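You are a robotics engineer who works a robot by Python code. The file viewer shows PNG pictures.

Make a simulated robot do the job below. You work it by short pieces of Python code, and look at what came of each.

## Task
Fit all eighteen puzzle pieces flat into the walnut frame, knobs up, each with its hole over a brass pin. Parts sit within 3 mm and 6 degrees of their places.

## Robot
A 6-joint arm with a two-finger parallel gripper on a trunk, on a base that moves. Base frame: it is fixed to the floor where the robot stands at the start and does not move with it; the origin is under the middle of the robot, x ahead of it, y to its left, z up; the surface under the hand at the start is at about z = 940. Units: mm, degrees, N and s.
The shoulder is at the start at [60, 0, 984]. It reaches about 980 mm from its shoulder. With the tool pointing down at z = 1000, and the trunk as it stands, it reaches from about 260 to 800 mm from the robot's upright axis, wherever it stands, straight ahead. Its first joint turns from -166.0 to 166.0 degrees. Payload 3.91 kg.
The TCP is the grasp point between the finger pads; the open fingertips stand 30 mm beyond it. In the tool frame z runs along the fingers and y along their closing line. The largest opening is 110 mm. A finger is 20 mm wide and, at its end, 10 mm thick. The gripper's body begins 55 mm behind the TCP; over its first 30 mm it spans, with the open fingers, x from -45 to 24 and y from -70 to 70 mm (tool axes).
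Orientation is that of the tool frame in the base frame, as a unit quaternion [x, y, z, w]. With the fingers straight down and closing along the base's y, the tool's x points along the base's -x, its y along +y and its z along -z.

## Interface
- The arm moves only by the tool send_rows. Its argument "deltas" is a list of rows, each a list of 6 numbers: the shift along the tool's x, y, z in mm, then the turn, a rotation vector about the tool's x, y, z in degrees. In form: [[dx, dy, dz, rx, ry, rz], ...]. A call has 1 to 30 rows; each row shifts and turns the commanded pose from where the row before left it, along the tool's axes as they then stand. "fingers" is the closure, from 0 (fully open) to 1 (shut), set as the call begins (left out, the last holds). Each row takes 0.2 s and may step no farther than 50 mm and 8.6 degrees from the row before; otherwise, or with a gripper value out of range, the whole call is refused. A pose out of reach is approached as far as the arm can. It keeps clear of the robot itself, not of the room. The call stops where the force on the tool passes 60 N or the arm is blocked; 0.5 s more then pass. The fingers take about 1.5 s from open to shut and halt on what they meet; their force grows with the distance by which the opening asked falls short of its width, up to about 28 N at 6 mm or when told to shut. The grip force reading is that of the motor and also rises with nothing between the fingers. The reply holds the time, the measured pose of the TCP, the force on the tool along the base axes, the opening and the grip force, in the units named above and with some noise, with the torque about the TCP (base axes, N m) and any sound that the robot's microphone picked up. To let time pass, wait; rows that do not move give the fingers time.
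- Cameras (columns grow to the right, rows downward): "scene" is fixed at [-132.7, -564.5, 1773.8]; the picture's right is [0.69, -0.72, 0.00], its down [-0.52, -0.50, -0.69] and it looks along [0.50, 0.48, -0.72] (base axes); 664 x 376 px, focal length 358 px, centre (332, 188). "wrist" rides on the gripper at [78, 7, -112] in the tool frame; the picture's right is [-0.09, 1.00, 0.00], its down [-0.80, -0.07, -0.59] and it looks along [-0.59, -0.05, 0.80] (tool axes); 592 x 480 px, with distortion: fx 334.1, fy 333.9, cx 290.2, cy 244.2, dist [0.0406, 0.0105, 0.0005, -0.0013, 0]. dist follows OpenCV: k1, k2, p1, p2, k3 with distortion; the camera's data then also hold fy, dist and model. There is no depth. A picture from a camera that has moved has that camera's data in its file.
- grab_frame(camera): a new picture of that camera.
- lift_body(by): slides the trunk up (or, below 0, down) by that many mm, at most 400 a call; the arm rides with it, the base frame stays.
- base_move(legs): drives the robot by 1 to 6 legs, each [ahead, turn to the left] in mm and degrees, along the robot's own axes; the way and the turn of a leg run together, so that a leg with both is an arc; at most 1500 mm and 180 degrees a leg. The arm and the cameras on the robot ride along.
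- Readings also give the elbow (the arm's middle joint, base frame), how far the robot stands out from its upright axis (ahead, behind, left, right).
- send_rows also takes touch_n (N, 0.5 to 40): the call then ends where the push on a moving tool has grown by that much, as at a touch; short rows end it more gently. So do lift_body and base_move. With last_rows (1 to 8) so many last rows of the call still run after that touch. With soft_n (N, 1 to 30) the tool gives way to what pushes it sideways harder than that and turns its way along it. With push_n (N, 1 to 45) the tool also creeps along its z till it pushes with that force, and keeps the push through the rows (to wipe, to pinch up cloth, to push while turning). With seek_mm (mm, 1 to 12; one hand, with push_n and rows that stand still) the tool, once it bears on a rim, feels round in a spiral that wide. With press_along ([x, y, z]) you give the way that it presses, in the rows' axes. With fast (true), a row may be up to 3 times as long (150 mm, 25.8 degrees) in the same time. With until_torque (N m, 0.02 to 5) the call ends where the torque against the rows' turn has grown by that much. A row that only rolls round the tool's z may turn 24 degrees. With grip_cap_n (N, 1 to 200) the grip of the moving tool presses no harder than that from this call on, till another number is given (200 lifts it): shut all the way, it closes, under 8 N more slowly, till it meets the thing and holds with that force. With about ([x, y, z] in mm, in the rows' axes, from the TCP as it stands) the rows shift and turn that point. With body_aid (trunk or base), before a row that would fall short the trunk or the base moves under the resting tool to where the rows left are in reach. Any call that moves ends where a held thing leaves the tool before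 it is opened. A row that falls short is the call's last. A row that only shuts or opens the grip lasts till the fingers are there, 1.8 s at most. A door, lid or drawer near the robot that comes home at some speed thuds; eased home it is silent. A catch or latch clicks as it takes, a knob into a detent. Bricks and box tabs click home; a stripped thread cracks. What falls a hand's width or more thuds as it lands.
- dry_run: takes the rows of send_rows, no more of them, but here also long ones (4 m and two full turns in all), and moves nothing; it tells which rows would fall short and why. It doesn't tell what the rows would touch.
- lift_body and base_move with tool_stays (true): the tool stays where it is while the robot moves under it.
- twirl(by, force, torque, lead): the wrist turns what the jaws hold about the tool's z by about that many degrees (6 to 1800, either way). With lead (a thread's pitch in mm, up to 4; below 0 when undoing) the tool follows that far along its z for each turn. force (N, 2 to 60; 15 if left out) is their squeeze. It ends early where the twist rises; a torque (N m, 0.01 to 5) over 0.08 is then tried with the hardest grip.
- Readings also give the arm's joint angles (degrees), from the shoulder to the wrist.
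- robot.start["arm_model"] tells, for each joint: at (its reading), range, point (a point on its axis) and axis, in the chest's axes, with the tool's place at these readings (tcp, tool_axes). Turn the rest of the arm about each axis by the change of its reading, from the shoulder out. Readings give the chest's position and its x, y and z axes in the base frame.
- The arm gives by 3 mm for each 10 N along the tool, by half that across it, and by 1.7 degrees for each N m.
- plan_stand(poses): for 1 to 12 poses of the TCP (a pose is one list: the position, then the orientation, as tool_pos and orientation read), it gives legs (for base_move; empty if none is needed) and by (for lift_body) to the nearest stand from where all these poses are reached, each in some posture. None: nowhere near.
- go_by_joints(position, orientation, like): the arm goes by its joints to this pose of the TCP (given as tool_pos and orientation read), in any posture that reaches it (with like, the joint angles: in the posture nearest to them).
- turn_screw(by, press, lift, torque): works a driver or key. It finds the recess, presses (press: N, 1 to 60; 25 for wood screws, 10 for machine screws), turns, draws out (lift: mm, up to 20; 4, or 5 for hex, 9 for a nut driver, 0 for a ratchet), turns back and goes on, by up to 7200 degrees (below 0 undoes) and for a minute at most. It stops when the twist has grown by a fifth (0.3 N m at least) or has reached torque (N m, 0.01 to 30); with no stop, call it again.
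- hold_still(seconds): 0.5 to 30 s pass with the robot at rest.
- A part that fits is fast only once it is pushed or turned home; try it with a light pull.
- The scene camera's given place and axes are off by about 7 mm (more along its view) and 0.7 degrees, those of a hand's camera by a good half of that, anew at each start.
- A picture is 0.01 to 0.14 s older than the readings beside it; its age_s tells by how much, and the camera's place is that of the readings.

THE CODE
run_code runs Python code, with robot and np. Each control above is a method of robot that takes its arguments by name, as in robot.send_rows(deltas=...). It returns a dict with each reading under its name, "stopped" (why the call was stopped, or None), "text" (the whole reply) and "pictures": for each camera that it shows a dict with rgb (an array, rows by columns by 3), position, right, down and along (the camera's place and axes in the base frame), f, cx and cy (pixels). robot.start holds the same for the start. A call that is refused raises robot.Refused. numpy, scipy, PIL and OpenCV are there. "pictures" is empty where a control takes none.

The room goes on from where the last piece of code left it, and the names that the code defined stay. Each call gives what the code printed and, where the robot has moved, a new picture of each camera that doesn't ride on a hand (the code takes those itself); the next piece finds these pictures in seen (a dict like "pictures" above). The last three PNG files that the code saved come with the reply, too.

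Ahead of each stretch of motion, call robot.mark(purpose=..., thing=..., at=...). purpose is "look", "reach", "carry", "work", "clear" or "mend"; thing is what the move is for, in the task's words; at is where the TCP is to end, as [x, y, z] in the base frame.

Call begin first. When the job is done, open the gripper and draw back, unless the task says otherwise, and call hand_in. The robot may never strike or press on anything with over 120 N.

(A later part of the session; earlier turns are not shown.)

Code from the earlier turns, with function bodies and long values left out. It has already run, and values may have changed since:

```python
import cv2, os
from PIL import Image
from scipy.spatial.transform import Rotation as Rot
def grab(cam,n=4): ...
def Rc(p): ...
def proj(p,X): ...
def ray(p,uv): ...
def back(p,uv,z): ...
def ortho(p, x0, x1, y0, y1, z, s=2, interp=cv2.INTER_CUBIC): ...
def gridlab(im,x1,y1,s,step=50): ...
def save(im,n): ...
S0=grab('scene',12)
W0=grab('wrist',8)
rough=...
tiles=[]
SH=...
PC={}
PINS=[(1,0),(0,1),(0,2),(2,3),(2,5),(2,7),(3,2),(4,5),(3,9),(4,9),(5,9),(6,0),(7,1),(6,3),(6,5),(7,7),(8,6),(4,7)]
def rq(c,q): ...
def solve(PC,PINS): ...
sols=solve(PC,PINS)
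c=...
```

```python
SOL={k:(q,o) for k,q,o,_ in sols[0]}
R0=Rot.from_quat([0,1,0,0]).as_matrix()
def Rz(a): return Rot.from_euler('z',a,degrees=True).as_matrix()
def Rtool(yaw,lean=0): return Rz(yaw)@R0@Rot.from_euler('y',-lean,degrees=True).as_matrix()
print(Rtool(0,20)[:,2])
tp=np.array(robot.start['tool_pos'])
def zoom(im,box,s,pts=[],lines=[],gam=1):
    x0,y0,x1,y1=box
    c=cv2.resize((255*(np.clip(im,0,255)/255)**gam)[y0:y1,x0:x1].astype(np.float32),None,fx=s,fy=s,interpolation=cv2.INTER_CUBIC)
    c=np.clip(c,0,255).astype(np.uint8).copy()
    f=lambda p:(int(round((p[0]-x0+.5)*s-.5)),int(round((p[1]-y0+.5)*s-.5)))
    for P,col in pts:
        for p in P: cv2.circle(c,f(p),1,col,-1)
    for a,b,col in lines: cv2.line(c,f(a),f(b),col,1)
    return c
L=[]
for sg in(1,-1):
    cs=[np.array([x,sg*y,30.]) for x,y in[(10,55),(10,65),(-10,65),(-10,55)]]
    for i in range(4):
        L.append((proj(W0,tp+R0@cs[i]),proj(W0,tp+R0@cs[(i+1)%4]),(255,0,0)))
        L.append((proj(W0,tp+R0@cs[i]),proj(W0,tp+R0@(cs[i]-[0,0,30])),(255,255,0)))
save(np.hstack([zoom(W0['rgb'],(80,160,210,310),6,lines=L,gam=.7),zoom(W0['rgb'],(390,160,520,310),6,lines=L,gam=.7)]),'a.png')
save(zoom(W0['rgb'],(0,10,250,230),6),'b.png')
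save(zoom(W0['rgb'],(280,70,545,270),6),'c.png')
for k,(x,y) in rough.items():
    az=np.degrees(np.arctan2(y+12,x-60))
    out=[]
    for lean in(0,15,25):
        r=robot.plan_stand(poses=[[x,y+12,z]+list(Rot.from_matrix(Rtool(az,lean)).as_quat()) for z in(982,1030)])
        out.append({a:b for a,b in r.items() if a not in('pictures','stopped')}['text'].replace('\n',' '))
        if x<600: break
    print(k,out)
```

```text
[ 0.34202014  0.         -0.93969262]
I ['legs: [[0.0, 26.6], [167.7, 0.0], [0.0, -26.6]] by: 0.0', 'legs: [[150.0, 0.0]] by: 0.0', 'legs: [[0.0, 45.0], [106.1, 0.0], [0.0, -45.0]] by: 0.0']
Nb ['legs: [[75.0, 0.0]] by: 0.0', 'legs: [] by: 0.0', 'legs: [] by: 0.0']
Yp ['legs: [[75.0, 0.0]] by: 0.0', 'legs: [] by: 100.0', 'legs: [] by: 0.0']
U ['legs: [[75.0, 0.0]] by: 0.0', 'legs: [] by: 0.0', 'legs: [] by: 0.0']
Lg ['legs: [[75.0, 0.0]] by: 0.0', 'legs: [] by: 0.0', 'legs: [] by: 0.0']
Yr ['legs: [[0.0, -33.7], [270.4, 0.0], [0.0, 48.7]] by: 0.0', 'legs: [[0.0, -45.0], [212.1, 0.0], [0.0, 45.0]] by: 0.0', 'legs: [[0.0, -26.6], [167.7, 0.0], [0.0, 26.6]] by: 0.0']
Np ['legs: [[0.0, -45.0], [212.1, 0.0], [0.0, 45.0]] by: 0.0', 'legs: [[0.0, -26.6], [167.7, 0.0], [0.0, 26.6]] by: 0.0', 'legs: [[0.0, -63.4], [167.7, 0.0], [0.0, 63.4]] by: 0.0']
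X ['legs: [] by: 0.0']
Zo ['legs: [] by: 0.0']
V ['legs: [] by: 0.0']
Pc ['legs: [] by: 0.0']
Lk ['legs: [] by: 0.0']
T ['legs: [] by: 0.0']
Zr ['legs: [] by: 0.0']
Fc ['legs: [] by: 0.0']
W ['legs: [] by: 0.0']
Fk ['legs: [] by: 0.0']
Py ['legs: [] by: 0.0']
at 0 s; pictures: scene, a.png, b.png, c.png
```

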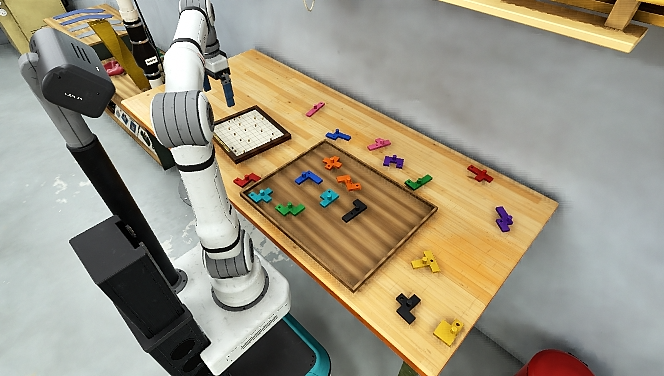

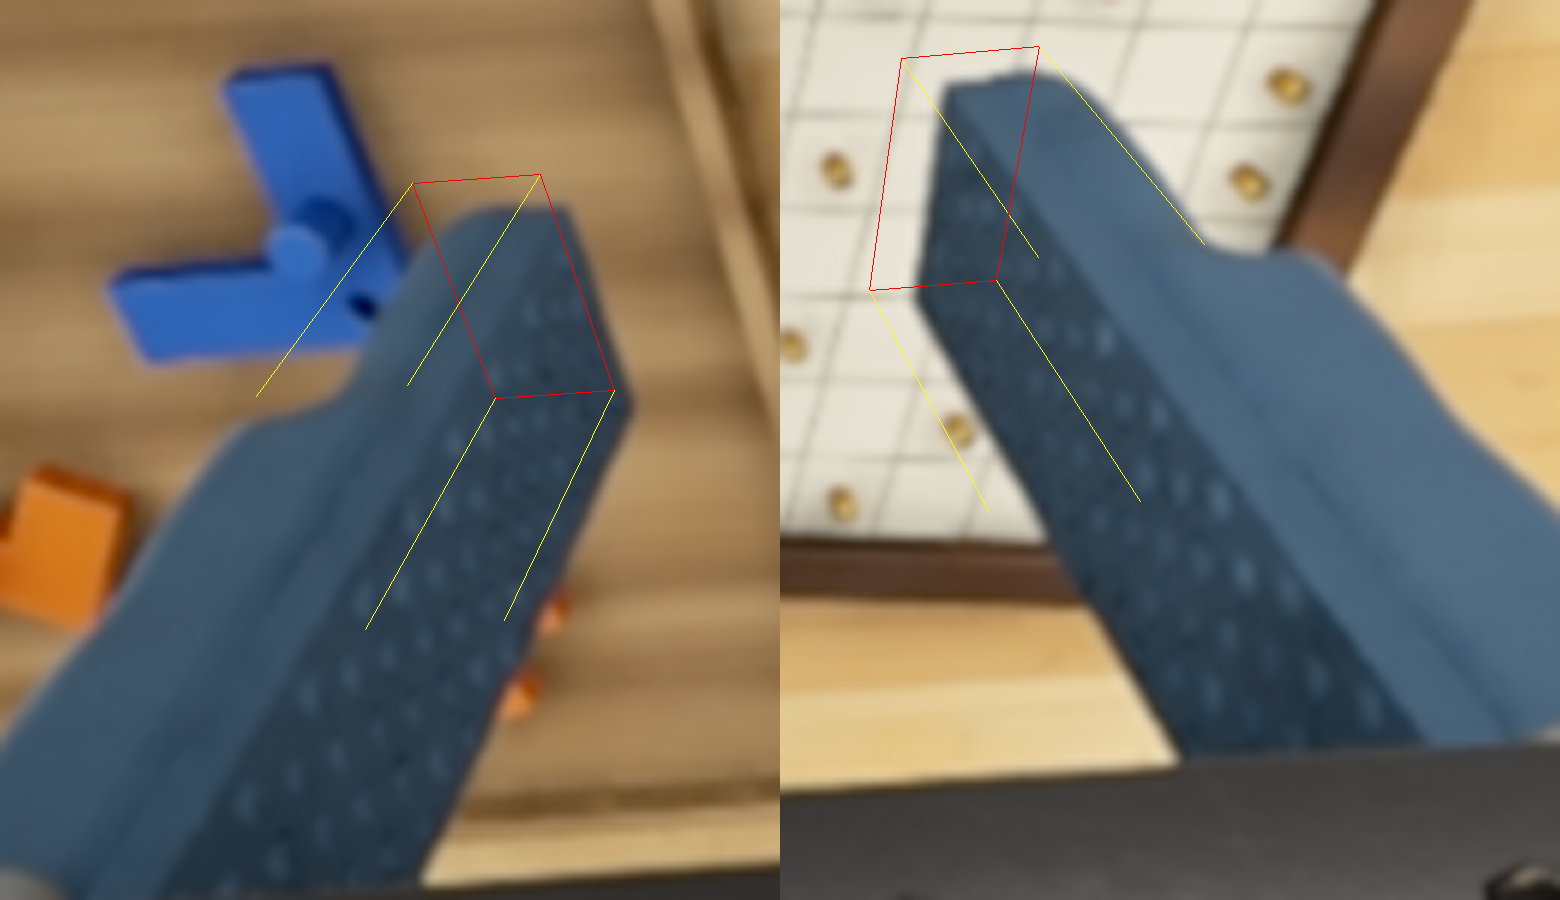

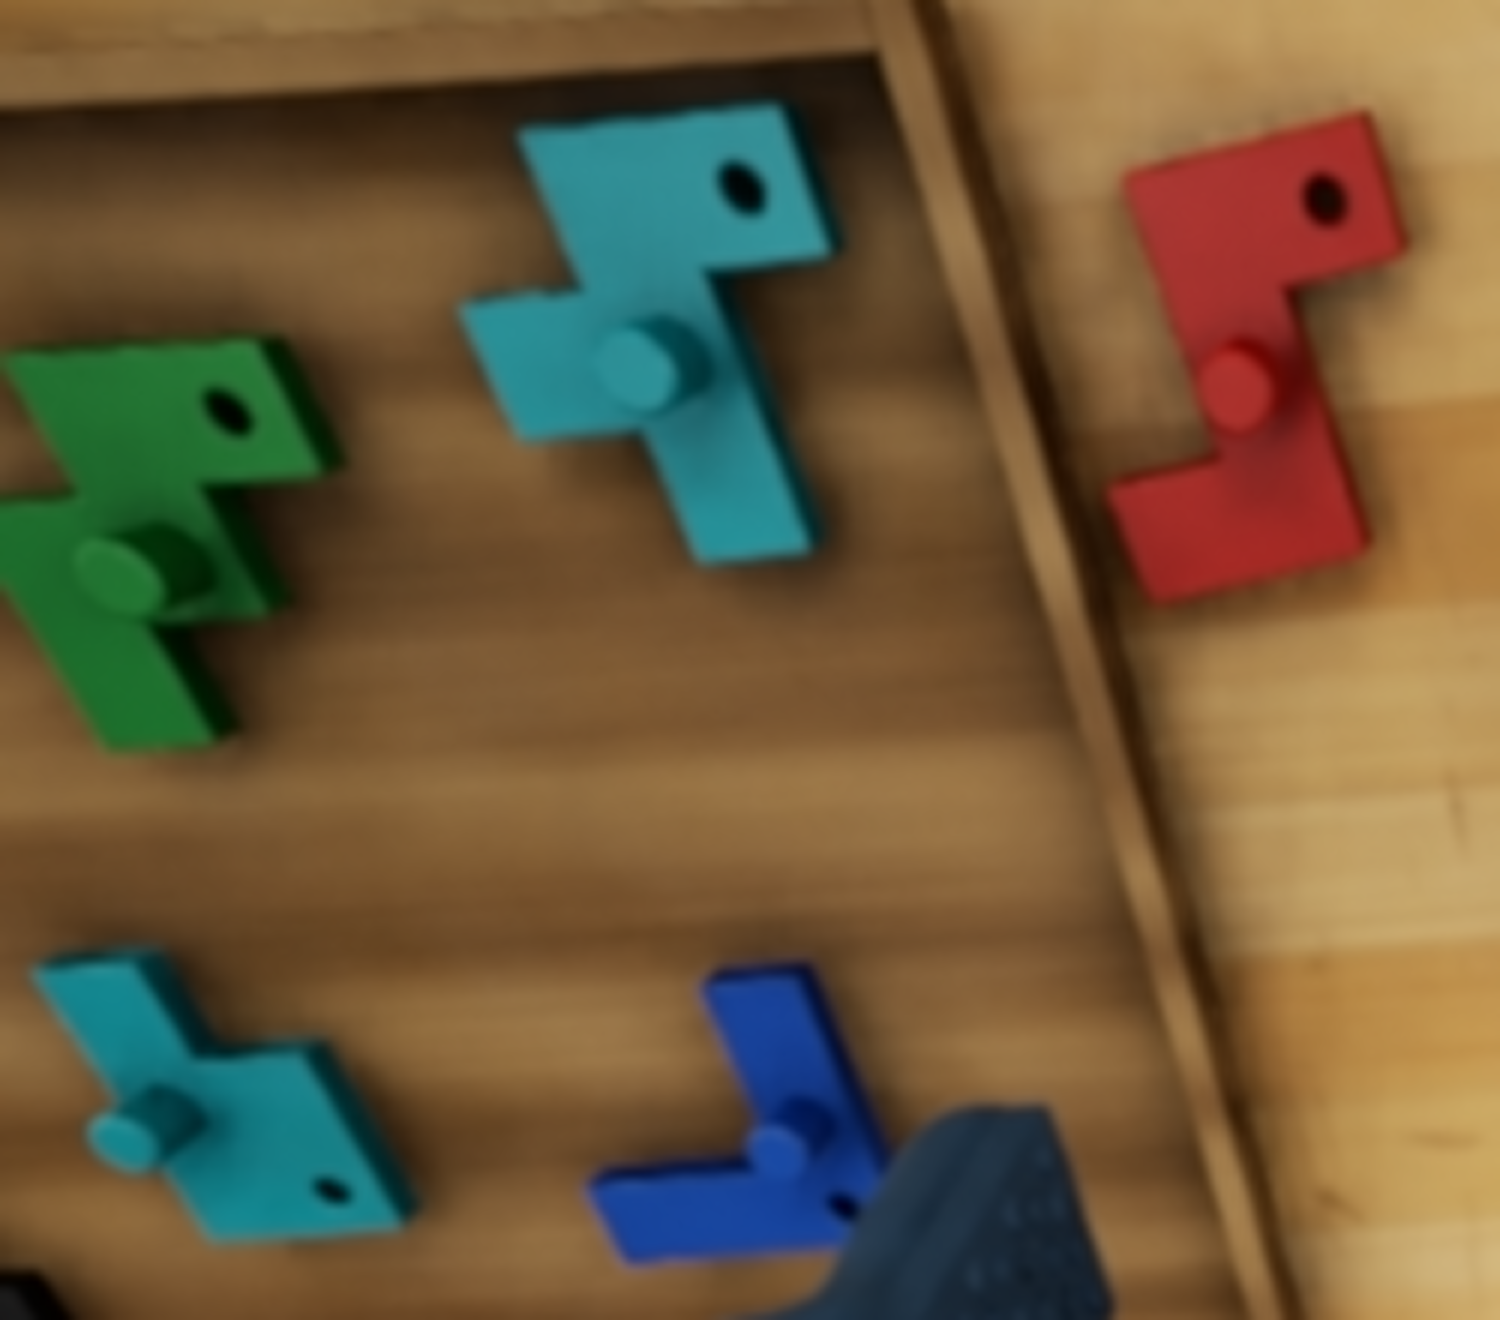

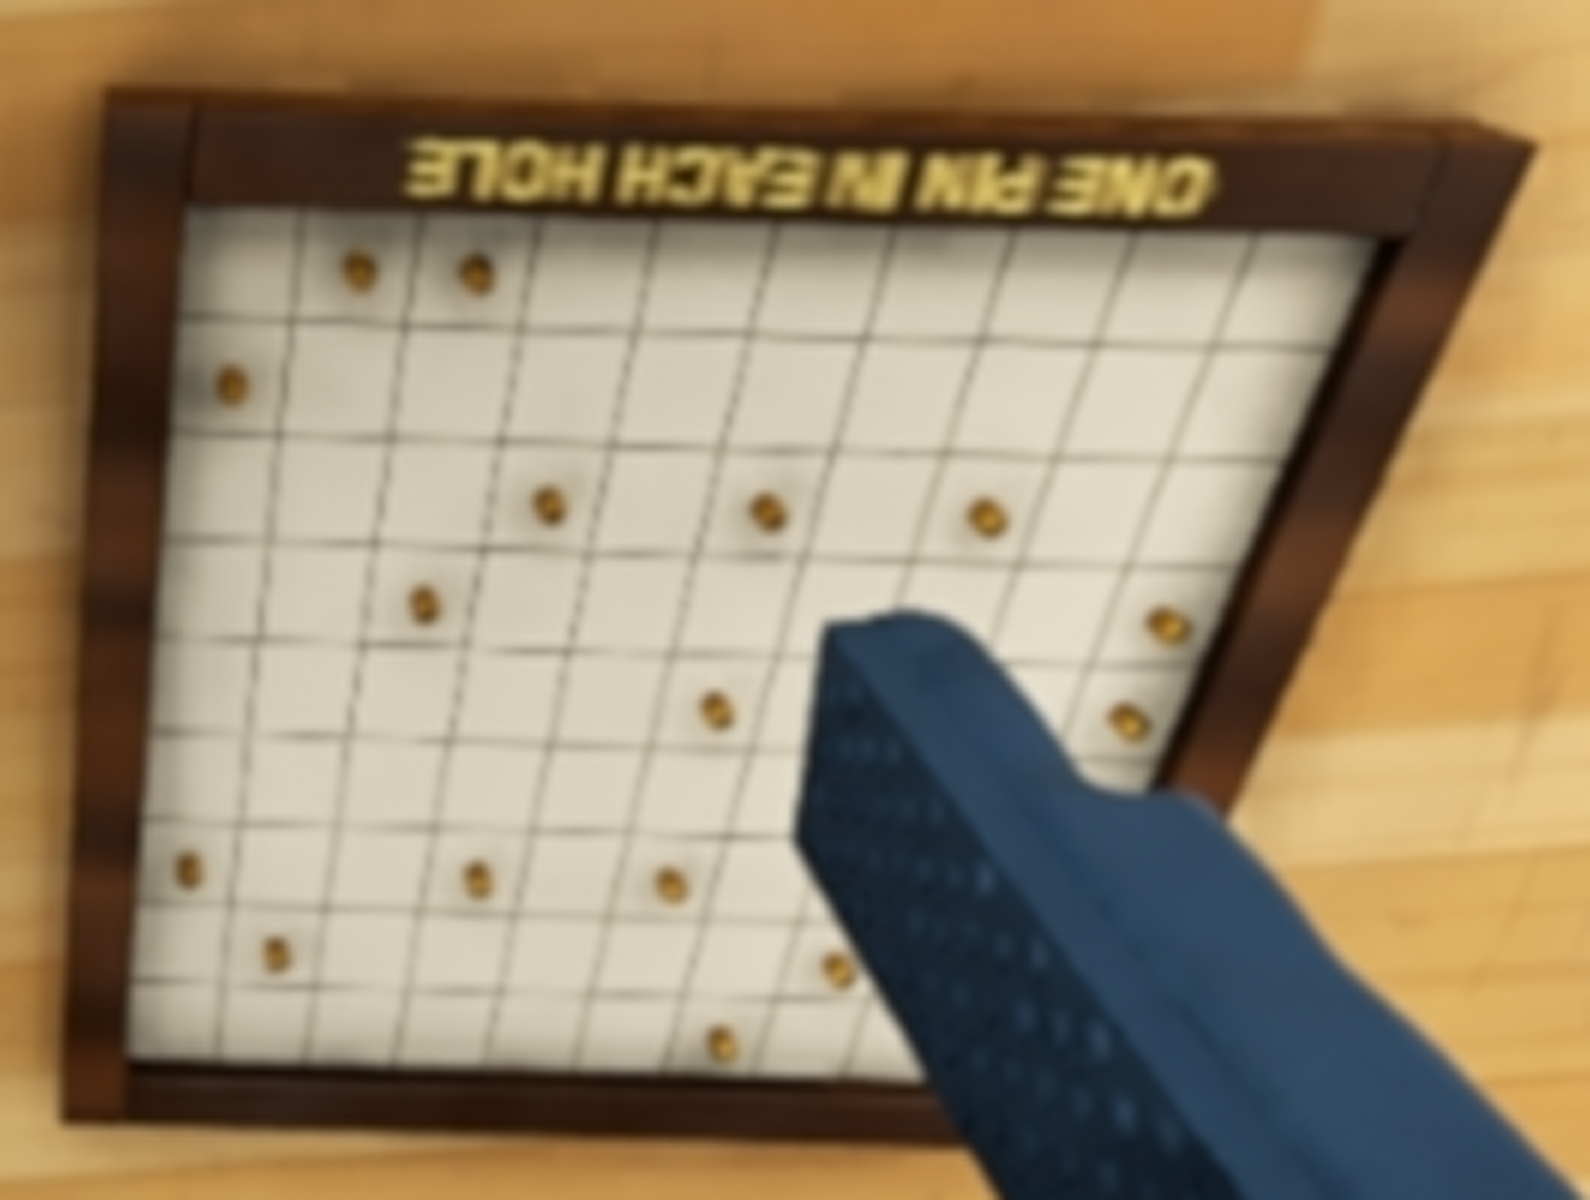

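```python
src=r'''
from scipy.optimize import least_squares
from scipy.ndimage import map_coordinates, gaussian_filter1d
import copy
GN=['pitch','inset','T','rk','hk','rh','wH','wG','wW','one']
def lin(**kw):
    A=np.zeros((3,len(GN)))
    for k,v in kw.items(): A[:,GN.index(k)]=v
    return A
def gv(P): return np.array([P[k][0] for k in GN[:-1]]+[1.])
def pose(v):
    return Rot.from_rotvec(np.radians([v[4],v[5],0])).as_matrix()@Rz(v[3]), np.array(v[:3])
def toolpose(P,V):
    d=P.get('v%d'%V['id'],np.zeros(6))
    return Rot.from_rotvec(np.radians(d[3:])).as_matrix()@V['R'], V['t']+d[:3]
def cam(P,V):
    R,t=toolpose(P,V); m=P['mount']
    C=R@Rot.from_rotvec(np.radians(m[3:])).as_matrix()@MR
    return dict(position=t+R@(MT+m[:3]),right=C[:,0],down=C[:,1],along=C[:,2],f=V['f'],fy=V['fy'],cx=V['cx'],cy=V['cy'],dist=V['dist'])
def feats_piece(k,cl,n=6):
    F=[]; cells=PC[k]['cells']
    for c in cells:
        for d in[(1,0),(-1,0),(0,1),(0,-1)]:
            if (c[0]+d[0],c[1]+d[1]) in cells: continue
            t=(-d[1],d[0],0)
            for s in np.linspace(-.36,.36,n):
                b=[c[0]+d[0]*.5+t[0]*s,c[1]+d[1]*.5+t[1]*s,0]
                vis=((cl[0]-b[0]*22)*d[0]+(cl[1]-b[1]*22)*d[1])>0
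                F.append((lin(pitch=b,inset=[-d[0],-d[1],0]),t,'crease' if vis else 'top'))
                if vis: F.append((lin(pitch=b,inset=[-d[0],-d[1],0],T=[0,0,-1]),t,'bot'))
    h=PC[k]['hole']
    for a in np.arange(16)*np.pi/8:
        u=[np.cos(a),np.sin(a),0]; t=(-u[1],u[0],0)
        F.append((lin(pitch=[h[0],h[1],0],rh=u),t,'hole'))
        F.append((lin(rk=u,hk=[0,0,1]),t,'ktop'))
    D=np.hypot(cl[0],cl[1])
    if D>25:
        for sg in(1,-1):
            a=np.arctan2(cl[1],cl[0])+sg*np.arccos(6.5/D)
            for z in(.25,.4,.55,.7,.85): F.append((lin(rk=[np.cos(a),np.sin(a),0],hk=[0,0,z]),(0,0,1),'kside'))
    return F
def feats_board():
    F=[]
    for i in range(1,9):
        for j in range(10):
            for s in(.25,.5,.75): F.append((lin(pitch=[i-4.5,j+s-5,0]),(0,1,0),'line'))
    for j in range(1,10):
        for i in range(9):
            for s in(.25,.5,.75): F.append((lin(pitch=[i+s-4.5,j-5,0]),(1,0,0),'line'))
    for d,hw,hl in[((1,0),4.5,5),((-1,0),4.5,5),((0,1),5,4.5),((0,-1),5,4.5)]:
        t=(-d[1],d[0],0); dd=[d[0],d[1],0]
        for s in np.arange(-hl+.25,hl,.33):
            b=[d[0]*hw+t[0]*s,d[1]*hw+t[1]*s,0]
            F.append((lin(pitch=b,wG=dd,wH=[0,0,1]),t,'win',d))
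            F.append((lin(pitch=b,wG=dd),t,'wfl',d))
            F.append((lin(pitch=b,wG=dd,wW=dd,wH=[0,0,1]),t,'wout',d))
    return F
FB=feats_board()
def hitbox(c,X,lo,hi):
    d=X-c; d=np.where(np.abs(d)<1e-9,1e-9,d)
    t1=(np.array(lo)-c)/d; t2=(np.array(hi)-c)/d
    tn=np.minimum(t1,t2).max(1); tf=np.maximum(t1,t2).min(1)
    return (tn<tf)&(tn<1)&(tf>0)
def hitcyl(c,X,xy,r,z0,z1):
    d=X-c; ta=np.clip((z1-c[2])/d[:,2],0,1); tb=np.clip((z0-c[2])/d[:,2],0,1)
    o=c[:2]-np.array(xy); ts=np.clip(-(d[:,:2]@o)/np.maximum((d[:,:2]**2).sum(1),1e-9),ta,tb)
    return (np.linalg.norm(o+d[:,:2]*ts[:,None],axis=1)<r)&(tb>ta)
def occluded(P,V,X,own,kinds,mg):
    cm=cam(P,V); c=cm['position']; oc=np.zeros(len(X),bool); g=dict(zip(GN,gv(P))); p=g['pitch']
    R,t=toolpose(P,V); cl=(c-t)@R; Xl=(X-t)@R; w=V['w']/2
    for sg in(1,-1):
        for th,z1 in[(13,31.5),(24,2)]:
            ys=sorted([sg*(w-2),sg*(w+th)]); oc|=hitbox(cl,Xl,[-12,ys[0],-70],[12,ys[1],z1])
    uv=proj(cm,X); oc|=(uv[:,0]<6)|(uv[:,0]>585)|(uv[:,1]<6)|(uv[:,1]>310-uv[:,0]*.068)|((X-c)@cm['along']<30)
    for nm in V['objs']:
        R,t=pose(P[nm]); cl=(c-t)@R; Xl=(X-t)@R
        if nm.startswith('B'):
            m=-.3 if nm==own else mg; a=4.5*p+g['wG']; b=5*p+g['wG']; W=g['wW']
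            for m,sel in([(mg,np.ones(len(X),bool))] if nm!=own else [(-.3,kinds!='line'),(3,kinds=='line')]):
                for lo,hi in[([a,-b-W],[a+W,b+W]),([-a-W,-b-W],[-a,b+W]),([-a,b],[a,b+W]),([-a,-b-W],[a,-b])]:
                    oc|=sel&hitbox(cl,Xl,[lo[0]-m,lo[1]-m,-5],[hi[0]+m,hi[1]+m,g['wH']-.3])
            if nm==own:
                for i,j in PINS: oc|=hitcyl(cl,Xl,[(i-4)*p,(j-4.5)*p],5.5,0,8)
        else:
            if np.min(np.linalg.norm(Xl[:,:2],axis=1))>150: continue
            k=nm.split('_')[0]; m=-.4 if nm==own else mg; h=p/2-g['inset']+m
            for cc in PC[k]['cells']:
                oc|=hitbox(cl,Xl,[cc[0]*p-h,cc[1]*p-h,-g['T']],[cc[0]*p+h,cc[1]*p+h,-.3 if nm==own else -1])
            hk=hitcyl(cl,Xl,[0,0],g['rk']+1.8,0,g['hk'])
            if nm==own: hk&=~np.isin(kinds,['ktop','kside'])
            oc|=hk
    return oc
def measure(P,V,nm,rng=3,mg=2.5,skip=(),minsep=3.5):
    cm=cam(P,V); R,t=pose(P[nm]); cl=(cm['position']-t)@R; g=gv(P)
    if nm.startswith('B'):
        F=[]
        for f in FB:
            if f[2]!='line':
                out=(cl[:2]-(f[0]@g)[:2])@np.array(f[3])
                if (f[2]=='win' and out<0) or (f[2] in('wfl','wout') and out>0): continue
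            F.append(f)
    else: F=feats_piece(nm.split('_')[0],cl)
    A=np.array([f[0] for f in F]); Tn=np.array([f[1] for f in F],float); kinds=np.array([f[2] for f in F])
    X=(A@g)@R.T+t; ok=~occluded(P,V,X,nm,kinds,mg)&~np.isin(kinds,list(skip))
    uv=proj(cm,X); tt=proj(cm,X+Tn@R.T*.1)-uv; tt/=np.linalg.norm(tt,axis=1)[:,None]; n=np.c_[-tt[:,1],tt[:,0]]
    sep=np.abs(((proj(cm,X+R[:,2]*P['T'][0])-uv)*n).sum(1)); two=np.isin(kinds,['crease','bot'])
    ok&=~(two&(sep<minsep))
    rr=np.where(two,np.minimum(rng,np.maximum(sep*.55,1.5)),rng)
    A,kinds,uv,tt,n,rr=A[ok],kinds[ok],uv[ok],tt[ok],n[ok],rr[ok]
    if len(A)==0: return None
    s=np.arange(-rng-4,rng+4.01,.25)
    pts=uv[:,None,None,:]+s[None,:,None,None]*n[:,None,None,:]+np.array([-1,0,1.])[None,None,:,None]*tt[:,None,None,:]*np.where(np.isin(kinds,['hole','ktop']),.4,1.2)[:,None,None,None]
    pr=np.stack([map_coordinates(V['rgb'][...,c],[pts[...,1],pts[...,0]],order=1,mode='nearest').mean(2) for c in range(3)],-1)
    e=np.linalg.norm(gaussian_filter1d(pr,2.6,axis=1,order=1),axis=2)*4
    rd=gaussian_filter1d(pr.mean(2)-pr.mean((1,2))[:,None],4,axis=1,order=2,truncate=5)*16*3
    e=np.where((kinds=='line')[:,None],rd,e)
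    pk=np.zeros_like(e,bool); pk[:,1:-1]=(e[:,1:-1]>=e[:,:-2])&(e[:,1:-1]>e[:,2:])
    sc=np.where(pk&(np.abs(s)[None]<=rr[:,None]),e*np.exp(-.5*(s[None]/rr[:,None])**2),0)
    i=np.clip(sc.argmax(1),1,len(s)-2); ar=np.arange(len(i)); a,b,c=e[ar,i-1],e[ar,i],e[ar,i+1]
    off=s[i]+.25*.5*(a-c)/np.minimum(a-2*b+c,-1e-9); ok=sc.max(1)>2.5
    w=np.clip(b/12,.3,1); w[kinds=='line']=1; w[np.isin(kinds,['ktop','kside','wfl','win','wout','hole'])]*=.5
    return dict(V=V,nm=nm,A=A[ok],uv=(uv+n*off[:,None])[ok],n=n[ok],kinds=kinds[ok],w=w[ok]) if ok.any() else None
def resid(P,o):
    R,t=pose(P[o['nm']]); return ((proj(cam(P,o['V']),(o['A']@gv(P))@R.T+t)-o['uv'])*o['n']).sum(1)
def solveP(P,obs,free,pri={},sig=.35,its=8,extra=None):
    idx=[(k,i) for k,ii in free.items() for i in ii]
    for it in range(its):
        H=np.eye(len(idx))*1e-6; b=np.zeros(len(idx))
        for o in obs:
            r=resid(P,o); w=o['w']**2/sig**2/(1+(r/max(sig*1.3,1.5*np.median(np.abs(r))))**2)
            js=[j for j,(k,i) in enumerate(idx) if k in GN or k in('mount',o['nm'],'v%d'%o['V']['id'])]
            if not js: continue
            J=[]
            for j in js:
                k,i=idx[j]; P[k][i]+=1e-3; J.append((resid(P,o)-r)/1e-3); P[k][i]-=1e-3
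            J=np.array(J); H[np.ix_(js,js)]+=(J*w)@J.T; b[js]+=(J*w)@r
        if extra:
            r=extra(P); J=[]
            for k,i in idx: P[k][i]+=1e-3; J.append((extra(P)-r)/1e-3); P[k][i]-=1e-3
            J=np.array(J); H+=J@J.T; b+=J@r
        for j,(k,i) in enumerate(idx):
            if k in pri: m,s=pri[k]; H[j,j]+=1/s[i]**2; b[j]+=(P[k][i]-m[i])/s[i]**2
        d=-np.linalg.solve(H,b)
        for j,(k,i) in enumerate(idx): P[k][i]+=d[j]
        if np.abs(d).max()<2e-3: break
    sd=np.sqrt(np.diag(np.linalg.inv(H))); out={}
    for j,(k,i) in enumerate(idx): out.setdefault(k,[]).append(round(float(sd[j]),2))
    return out
def fit(P,V,nm,dof=(0,1,3),rngs=(8,5,3,2),pri={},**kw):
    for rng in rngs:
        o=measure(P,V,nm,rng,**kw)
        if o is None or len(o['w'])<8: return None,None
        sd=solveP(P,[o],{nm:dof},pri)
    return o,sd
def stat(P,o):
    r=resid(P,o); return '%s n=%d med=%.2f in=%.2f'%(o['nm'],len(r),np.median(np.abs(r)),(np.abs(r)<.7).mean())
def outline(P,V,nm,col=(255,255,255),v=None,knob=True):
    cm=cam(P,V); R,t=pose(P[nm] if v is None else v); g=dict(zip(GN,gv(P))); p=g['pitch']; L=[]; k=nm.split('_')[0]; cells=PC[k]['cells']
    f=lambda x:proj(cm,R@np.array(x,float)+t)
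    for c in cells:
        for d in[(1,0),(-1,0),(0,1),(0,-1)]:
            if (c[0]+d[0],c[1]+d[1]) in cells: continue
            m=np.array([c[0]*p+d[0]*(p/2-g['inset']),c[1]*p+d[1]*(p/2-g['inset']),0]); tt=np.array([-d[1],d[0],0])*p*.46
            L.append((f(m-tt),f(m+tt),col))
    for c,r,z in[(np.array(PC[k]['hole'])*p,g['rh'],0)]+([((0,0),g['rk'],g['hk'])] if knob else []):
        for a in np.arange(12)*np.pi/6: L.append((f([c[0]+r*np.cos(a),c[1]+r*np.sin(a),z]),f([c[0]+r*np.cos(a+.3),c[1]+r*np.sin(a+.3),z]),col))
    return L
def show(P,V,obs,box=(0,0,592,320),s=3,lines=[],gam=.8):
    pts=[]
    for o in obs:
        if o is None: continue
        r=np.abs(resid(P,o)); pts+=[(o['uv'][r<.7],(0,255,0)),(o['uv'][r>=.7],(255,0,255))]
    return zoom(V['rgb'],box,s,pts,lines,gam)
'''
open('lib.py','w').write(src); exec(src)
np.set_printoptions(precision=2,suppress=True,linewidth=160)
MR=R0.T@Rc(W0).T; MT=R0.T@(W0['position']-tp); print(MT,MR)
VIEWS=[]
def mkview(W,w,objs):
    V=dict(W); V['R']=Rc(W).T@MR.T; V['t']=W['position']-V['R']@MT; V['w']=w; V['id']=len(VIEWS); V['objs']=list(objs); VIEWS.append(V); P['v%d'%V['id']]=np.zeros(6); return V
P={k:np.array([v],float) for k,v in dict(pitch=22.3,inset=.5,T=8,rk=6.5,hk=20,rh=4,wH=10,wG=.5,wW=16).items()}
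P['mount']=np.zeros(6); P['B']=np.array([430,429,948,-6.6,0,0.])
kn0={'I':(710,336),'Nb':(653,156),'Yp':(718,-2),'U':(685,-80),'Lg':(646,-207),'Yr':(829,-338),'Np':(694,-480),'X':(525,63),'Zo':(492,-42),'V':(410,83),'Pc':(398,-47),'Lk':(424,-137),'T':(410,-385),'Zr':(274,208),'Fc':(266,117),'W':(290,16),'Fk':(281,-426),'Py':(297,-537)}
for k,(x,y) in kn0.items(): P[k]=np.array([x+5,y+8,948,PC[k]['a0'],0,0.])
OBJ=['B']+list(PC)
V0=mkview(W0,109.9,OBJ)
for k,uv in {'Fc':(670/6,358/6),'Zr':(1252/6,378/6),'W':(175/6,560/6),'Pc':(172/6,1115/6),'V':(805/6,1122/6)}.items():
    P[k][:3]=back(W0,(uv[0]-.5,uv[1]+9.5),948)[0]
obs=[]
for k in['B','Fc','Zr','W','Pc','V']:
    o,sd=fit(P,V0,k,rngs=(5,3,2)); o,sd=fit(P,V0,k,dof=(0,1,2,3),rngs=(3,2)); obs.append(o); print(stat(P,o),P[k],sd)
save(show(P,V0,obs),'a.png')
Q=copy.deepcopy(P)
for it in range(3):
    obs=[measure(Q,V0,k,2.5) for k in['B','Fc','Zr','W','Pc','V']]
    sd=solveP(Q,obs,{**{o['nm']:(0,1,2,3) for o in obs},**{k:(0,) for k in GN[1:-1]},'mount':(3,4)})
for k in sd: print(k,Q[k],sd[k])
```

```text
[  77.1    7.1 -111.1] [[-0.09 -0.8  -0.59]
 [ 1.   -0.07 -0.05]
 [-0.   -0.6   0.8 ]]
B n=505 med=0.11 in=0.92 [429.93 429.92 949.14  -7.1    0.     0.  ] {'B': [0.09, 0.06, 0.17, 0.02]}
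Fc n=106 med=0.17 in=0.88 [267.97 126.23 949.65   1.43   0.     0.  ] {'Fc': [0.09, 0.36, 0.74, 0.12]}
Zr n=110 med=0.25 in=0.67 [279.09 222.73 941.19   7.52   0.     0.  ] {'Zr': [0.12, 0.2, 0.77, 0.15]}
W n=91 med=0.14 in=0.88 [294.97  22.84 947.47   0.1    0.     0.  ] {'W': [0.16, 0.63, 0.85, 0.16]}
Pc n=101 med=0.15 in=0.84 [402.1  -38.97 949.38   0.14   0.     0.  ] {'Pc': [0.51, 0.94, 1.08, 0.23]}
V n=49 med=0.09 in=0.88 [415.32  92.3  948.26   0.64   0.     0.  ] {'V': [0.69, 0.86, 1.39, 0.24]}
B [429.74 430.83 949.55  -7.14   0.     0.  ] [0.43, 0.49, 0.42, 0.03]
Fc [267.79 127.57 950.     1.44   0.     0.  ] [0.46, 0.64, 0.99, 0.12]
Zr [278.88 223.96 941.94   7.52   0.     0.  ] [0.47, 0.55, 0.93, 0.15]
W [294.78  24.23 947.33   0.16   0.     0.  ] [0.46, 0.82, 1.12, 0.15]
Pc [401.24 -36.69 950.07   0.04   0.     0.  ] [0.71, 1.16, 1.4, 0.24]
V [415.01  93.42 947.97   0.65   0.     0.  ] [0.76, 0.88, 1.47, 0.22]
inset [0.57] [0.04]
T [ 402.99 -377.    948.    -36.      0.      0.  ] [2.23]
rk [6.36] [0.1]
hk [15.66] [0.29]
rh [3.46] [0.1]
wH [10.06] [0.9]
wG [0.49] [0.16]
wW [13.87] [0.8]
mount [ 0.    0.    0.   -0.14  0.01  0.  ] [0.07, 0.07]
at 0 s; pictures: a.png
```

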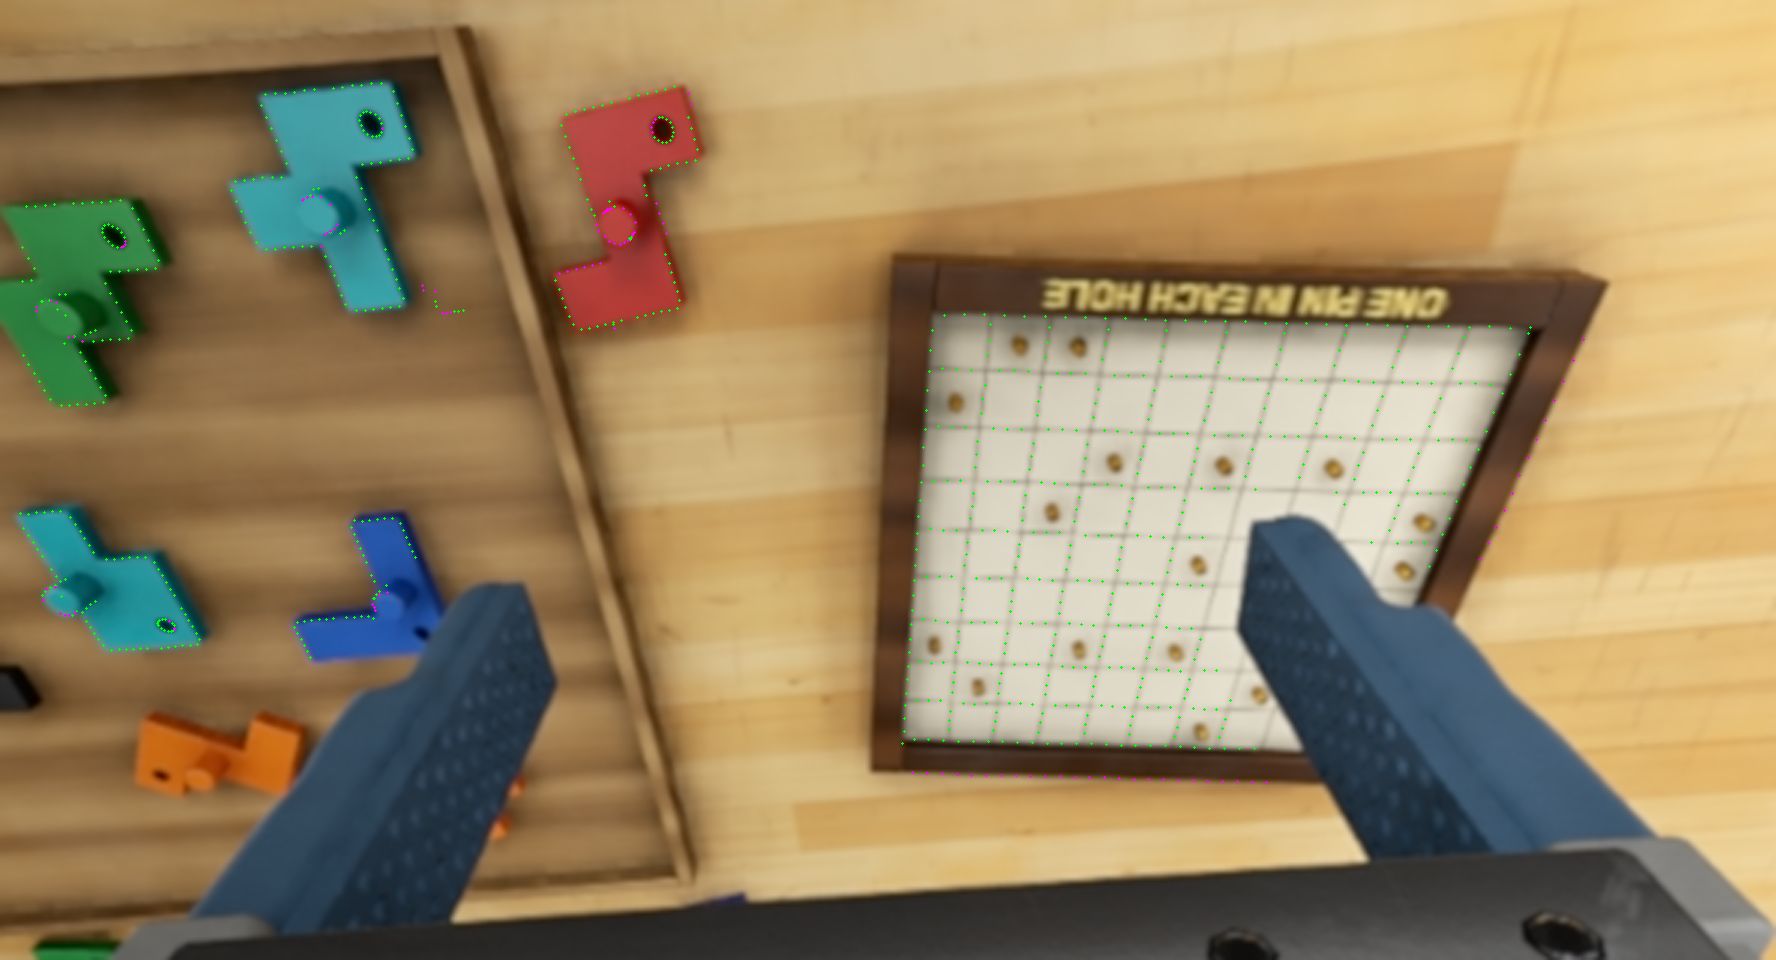

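```python
for D in (PC,SOL,kn0,rough,P): D['Ty']=D.pop('T')
P['T']=np.array([7.]); OBJ=['B']+list(PC); V0['objs']=list(OBJ)
P['pitch'][0]=22; P['hk'][0]=16; P['rh'][0]=3.5
c0=W0['position']
for k in['B','Fc','Zr','W','Pc','V']: P[k][:3]=c0+(P[k][:3]-c0)*22/22.3
for it in range(3):
    obs=[measure(P,V0,k,2.5) for k in['B','Fc','Zr','W','Pc','V']]
    sd=solveP(P,obs,{**{o['nm']:(0,1,2,3) for o in obs},**{k:(0,) for k in GN[1:-1]},'mount':(3,4)})
for k in sd: print(k,P[k],sd[k])
src2=r'''
from scipy.spatial.transform import Slerp
def rows_from(poses,start):
    t,R=start; rows=[]
    for t2,R2 in poses:
        rows.append([float(x) for x in list(R.T@(t2-t))+list(Rot.from_matrix(R.T@R2).as_rotvec(degrees=True))]); t,R=t2,R2
    return rows
def yawof(R): return np.degrees(np.arctan2(-R[0,1],R[1,1]))
'''
exec(src2)
CMD=(tp.copy(),R0.copy())
for k,(x,y) in kn0.items():
    az=np.degrees(np.arctan2(y+8,x-60))
    if x<600 and k not in('Fc','W','Zr','Py'): continue
    ps=[(np.array([450,y/2,1100.]),Rtool(az/2)),(np.array([x+3,y+8,1050.]),Rtool(az)),(np.array([x+3,y+8,980.]),Rtool(az))]
    print(k,robot.dry_run(deltas=rows_from(ps,CMD))['text'])
print(back(S0,[(870/3,900/3),(640/3,1100/3),(770/3,750/3)],820))
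```

```text
B [426.69 429.06 954.64  -7.14   0.     0.  ] [0.49, 0.52, 0.47, 0.03]
Fc [266.85 129.44 954.63   1.44   0.     0.  ] [0.54, 0.81, 1.32, 0.17]
Zr [277.87 224.89 946.42   7.49   0.     0.  ] [0.56, 0.63, 1.26, 0.19]
W [293.42  27.72 952.59   0.21   0.     0.  ] [0.54, 0.89, 1.22, 0.15]
Pc [400.39 -35.32 951.97   0.05   0.     0.  ] [1.02, 1.53, 1.86, 0.23]
V [411.98  96.12 953.16   0.8    0.     0.  ] [1.92, 2.01, 3.16, 0.42]
inset [0.44] [0.06]
T [8.2] [0.15]
rk [6.26] [0.1]
hk [15.56] [0.3]
rh [3.44] [0.09]
wH [9.87] [0.89]
wG [0.47] [0.16]
wW [13.73] [0.79]
mount [ 0.    0.    0.   -0.1   0.05  0.  ] [0.08, 0.08]
I would fall short: row 2 (row 2: the arm is stretched; short by 14.0 mm and 1.0 degrees; another posture of the arm reaches the last pose; with body_aid the robot looks for a place from which the rows are in reach)
Nb every row is in reach
Yp every row is in reach
U every row is in reach
Lg every row is in reach
Yr would fall short: row 2, 3 (row 2: the arm is stretched; short by 123.0 mm and 4.0 degrees; no clear posture reaches the last pose from here; it does with the base 200.0 mm ahead and 0.0 to the left; with body_aid the robot looks for a place from which the rows are in reach)
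Np would fall short: row 2, 3 (row 2: the arm is stretched; short by 74.0 mm and 4.0 degrees; no clear posture reaches the last pose from here; it does with the base 100.0 mm ahead and 0.0 to the left and the trunk moved by 150.0; it does with the tool turned by [-18.0, -24.0, 0.0] degrees about the base axes; with body_aid the robot looks for a place from which the rows are in reach)
Zr every row is in reach
Fc every row is in reach
W every row is in reach
Py every row is in reach
[[ 125.34 -153.34  820.  ]
 [-124.77 -147.67  820.  ]
 [ 164.74   48.72  820.  ]]
at 0 s; pictures: scene
```

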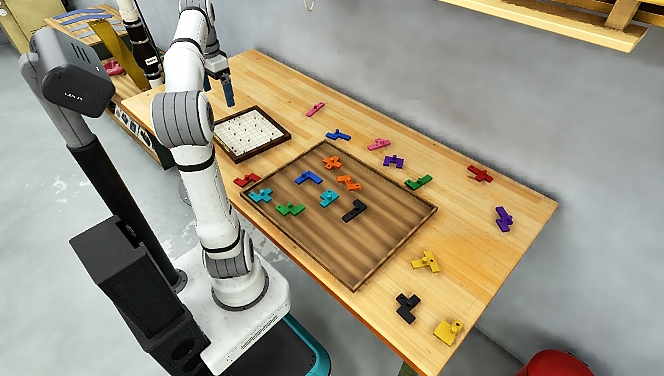

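```python
src3=r'''
from scipy.interpolate import BSpline
def sstep(x): x=np.clip(x,0,1); return x*x*(3-2*x)
def curve(cps,R1,yaw1=None,a=0.,b=1.,vmax=44,wmax=7.8,nmin=2,start=None,ramp=3.):
    t0,Ra=start or CMD
    cp=np.array([t0]+[np.array(c,float) for c in cps]); k=min(2,len(cp)-1); n=len(cp)
    kn=np.r_[[0]*k,np.linspace(0,1,n-k+1),[1]*k]; u=np.linspace(0,1,800); X=BSpline(kn,cp,k)(u)
    s=np.r_[0,np.cumsum(np.linalg.norm(np.diff(X,axis=0),axis=1))]
    sn=s/s[-1] if s[-1]>1e-6 else u
    f=np.clip((sn-a)/(b-a),0,1); f=gaussian_filter1d(f,12,mode='nearest') if a>0 else f; f=(f-f[0])/(f[-1]-f[0])
    y0=yawof(Ra); y0+=360*round((YAW[0]-y0)/360); y1=yawof(R1); y1+=360*round(((y0 if yaw1 is None else yaw1)-y1)/360)
    La=Rz(-y0)@Ra; Lb=Rz(-y1)@R1; dl=Rot.from_matrix(La.T@Lb).as_rotvec()
    ang=np.hypot(y1-y0,np.degrees(np.linalg.norm(dl)))
    c=np.r_[0,np.cumsum(np.maximum(np.maximum(np.diff(s)/vmax,np.diff(f)*ang/wmax),1e-9))]
    tot=c[-1]; N=int(np.ceil(tot+ramp if tot>ramp else 2*np.sqrt(tot*ramp))); N=max(N,nmin); r=min(ramp,N/2)
    if N>30 and tot<30.5: N=30; r=2.
    tt=np.linspace(0,N,N*50+1); v=np.minimum(np.minimum(tt,N-tt)/r,1); pr=np.cumsum(v); pr=(pr/pr[-1])[50::50]*tot
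    out=[]
    for q in pr:
        ff=np.interp(q,c,f); out.append((np.array([np.interp(q,c,X[:,i]) for i in range(3)]),Rz(y0+(y1-y0)*ff)@La@Rot.from_rotvec(dl*ff).as_matrix()))
    return out,y1
LOG=[]
def send(cv,quiet=False,**kw):
    global CMD,LAST
    poses,y1=cv
    r=robot.send_rows(deltas=rows_from(poses,CMD),**kw); LAST=r
    CMD=(poses[-1][0].copy(),poses[-1][1].copy()); YAW[0]=y1
    Rm=Rot.from_quat(r['orientation']).as_matrix()
    LOG.append((CMD,{k:v for k,v in r.items() if k!='pictures'}))
    print('t=%.1f'%r['clock'],'pos',r['tool_pos'],'err',np.array(r['tool_pos'])-CMD[0],Rot.from_matrix(Rm@CMD[1].T).as_rotvec(degrees=True),'F',r['force'],'M',r['ft_torque'],'w',r['grip_width'],r['finger_force'],'STOP:%s'%r['stopped'] if r['stopped'] else '',[ (k,v) for k,v in r.items() if k not in robot.start])
    return r
def fing(w): return 1-w/110.
def look(n=4,objs=None):
    return mkview(grab('wrist',n),LAST['grip_width'],objs or OBJ)
'''
exec(src3); YAW=[0.]
FT=[]
for (u,v),sx,sy in[((80+568/6,160+208/6),1,-1),((80+634/6,160+405/6),-1,-1),((390+167/6,160+88/6),1,1),((390+137/6,160+297/6),-1,1)]:
    FT.append((V0,np.array([u-.42,v-.42]),np.array([sx*9.2,sy*55,30.])))
def extraF(P):
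    out=[]
    for V,uv,X in FT:
        R,t=toolpose(P,V); out+=list((proj(cam(P,V),t+R@X)-uv)/1.0)
    return np.array(out)
PRI={'mount':(np.zeros(6),[3,3,3,.4,.4,.4])}
obs=[measure(P,V0,k,2.5) for k in['B','Fc','Zr','W','Pc','V']]
sd=solveP(P,obs,{**{o['nm']:(0,1,2,3) for o in obs},'mount':range(6)},PRI,extra=extraF)
for k in sd: print(k,P[k],sd[k])
print(extraF(P))
OBS={(0,o['nm']):o for o in obs}
tgt=np.r_[P['Fc'][:2],1030.]
cv=curve([tgt+[0,0,90],tgt],Rtool(15),15,b=.85)
print(len(cv[0]),robot.dry_run(deltas=rows_from(cv[0],CMD))['text'])
robot.mark(purpose='reach',thing='cyan F puzzle piece',at=[float(tgt[0]),float(tgt[1]),986.])
r=send(cv,fingers=fing(32)); print(r['text'])
V1=look(); print(V1['t'],yawof(V1['R']))
save(show(P,V1,[],lines=outline(P,V1,'Fc')+outline(P,V1,'Zr')+outline(P,V1,'W')),'a.png')
```

```text
B [426.7  425.78 951.62  -7.28   0.     0.  ] [0.64, 0.63, 0.69, 0.22]
Fc [266.08 126.58 951.67   1.29   0.     0.  ] [0.89, 0.7, 1.36, 0.28]
Zr [277.35 221.99 943.45   7.34   0.     0.  ] [0.64, 0.51, 1.34, 0.29]
W [292.39  24.79 949.66   0.06   0.     0.  ] [1.24, 0.74, 1.23, 0.27]
Pc [399.19 -38.51 949.04  -0.09   0.     0.  ] [1.64, 1.25, 1.61, 0.31]
V [411.06  92.95 950.31   0.67   0.     0.  ] [2.06, 1.98, 3.11, 0.46]
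mount [ 0.27 -2.7   2.99 -0.09  0.05  0.15] [0.4, 0.47, 0.59, 0.07, 0.07, 0.22]
[ 0.02 -0.31  0.22  0.14  0.01 -0.47 -0.39  0.59]
10 every row is in reach
t=2.5 pos [265.2, 125.3, 1031.4] err [-0.88 -1.28  1.4 ] [-0.1  -0.13  0.06] F [-0.5, -0.5, 1.1] M [0.0, -0.05, 0.0] w 31.9 0.1  [("joints allow a turn about the tool's z of", [150.0, -180.0])]
clock: 2.5
tool_pos: [265.2, 125.3, 1031.4]
orientation: [-0.131, 0.991, -0.001, 0.001]
force: [-0.5, -0.5, 1.1]
ft_torque: [0.0, -0.05, 0.0]
grip_width: 31.9
finger_force: 0.1
joint angles: [-31.5, -20.5, 0.0, 137.6, -0.1, 62.9, 16.5]
elbow: [-25.6, -56.4, 1371.4]
joints allow a turn about the tool's z of: [150.0, -180.0]
trunk travel left (down, up): [-409.0, 201.0]
robot x, y, heading: [-1.3, -3.2, -0.0]
stands out: [322.0, 260.0, 263.0, 263.0]
chest position: [-0.2, -0.7, 983.1]
chest axes: [[1.0, 0.0, 0.0], [0.0, 1.0, 0.0], [0.0, 0.0, 1.0]]
[ 265.4   125.12 1029.38] 15.059397921005038
at 3 s; pictures: scene, a.png
```

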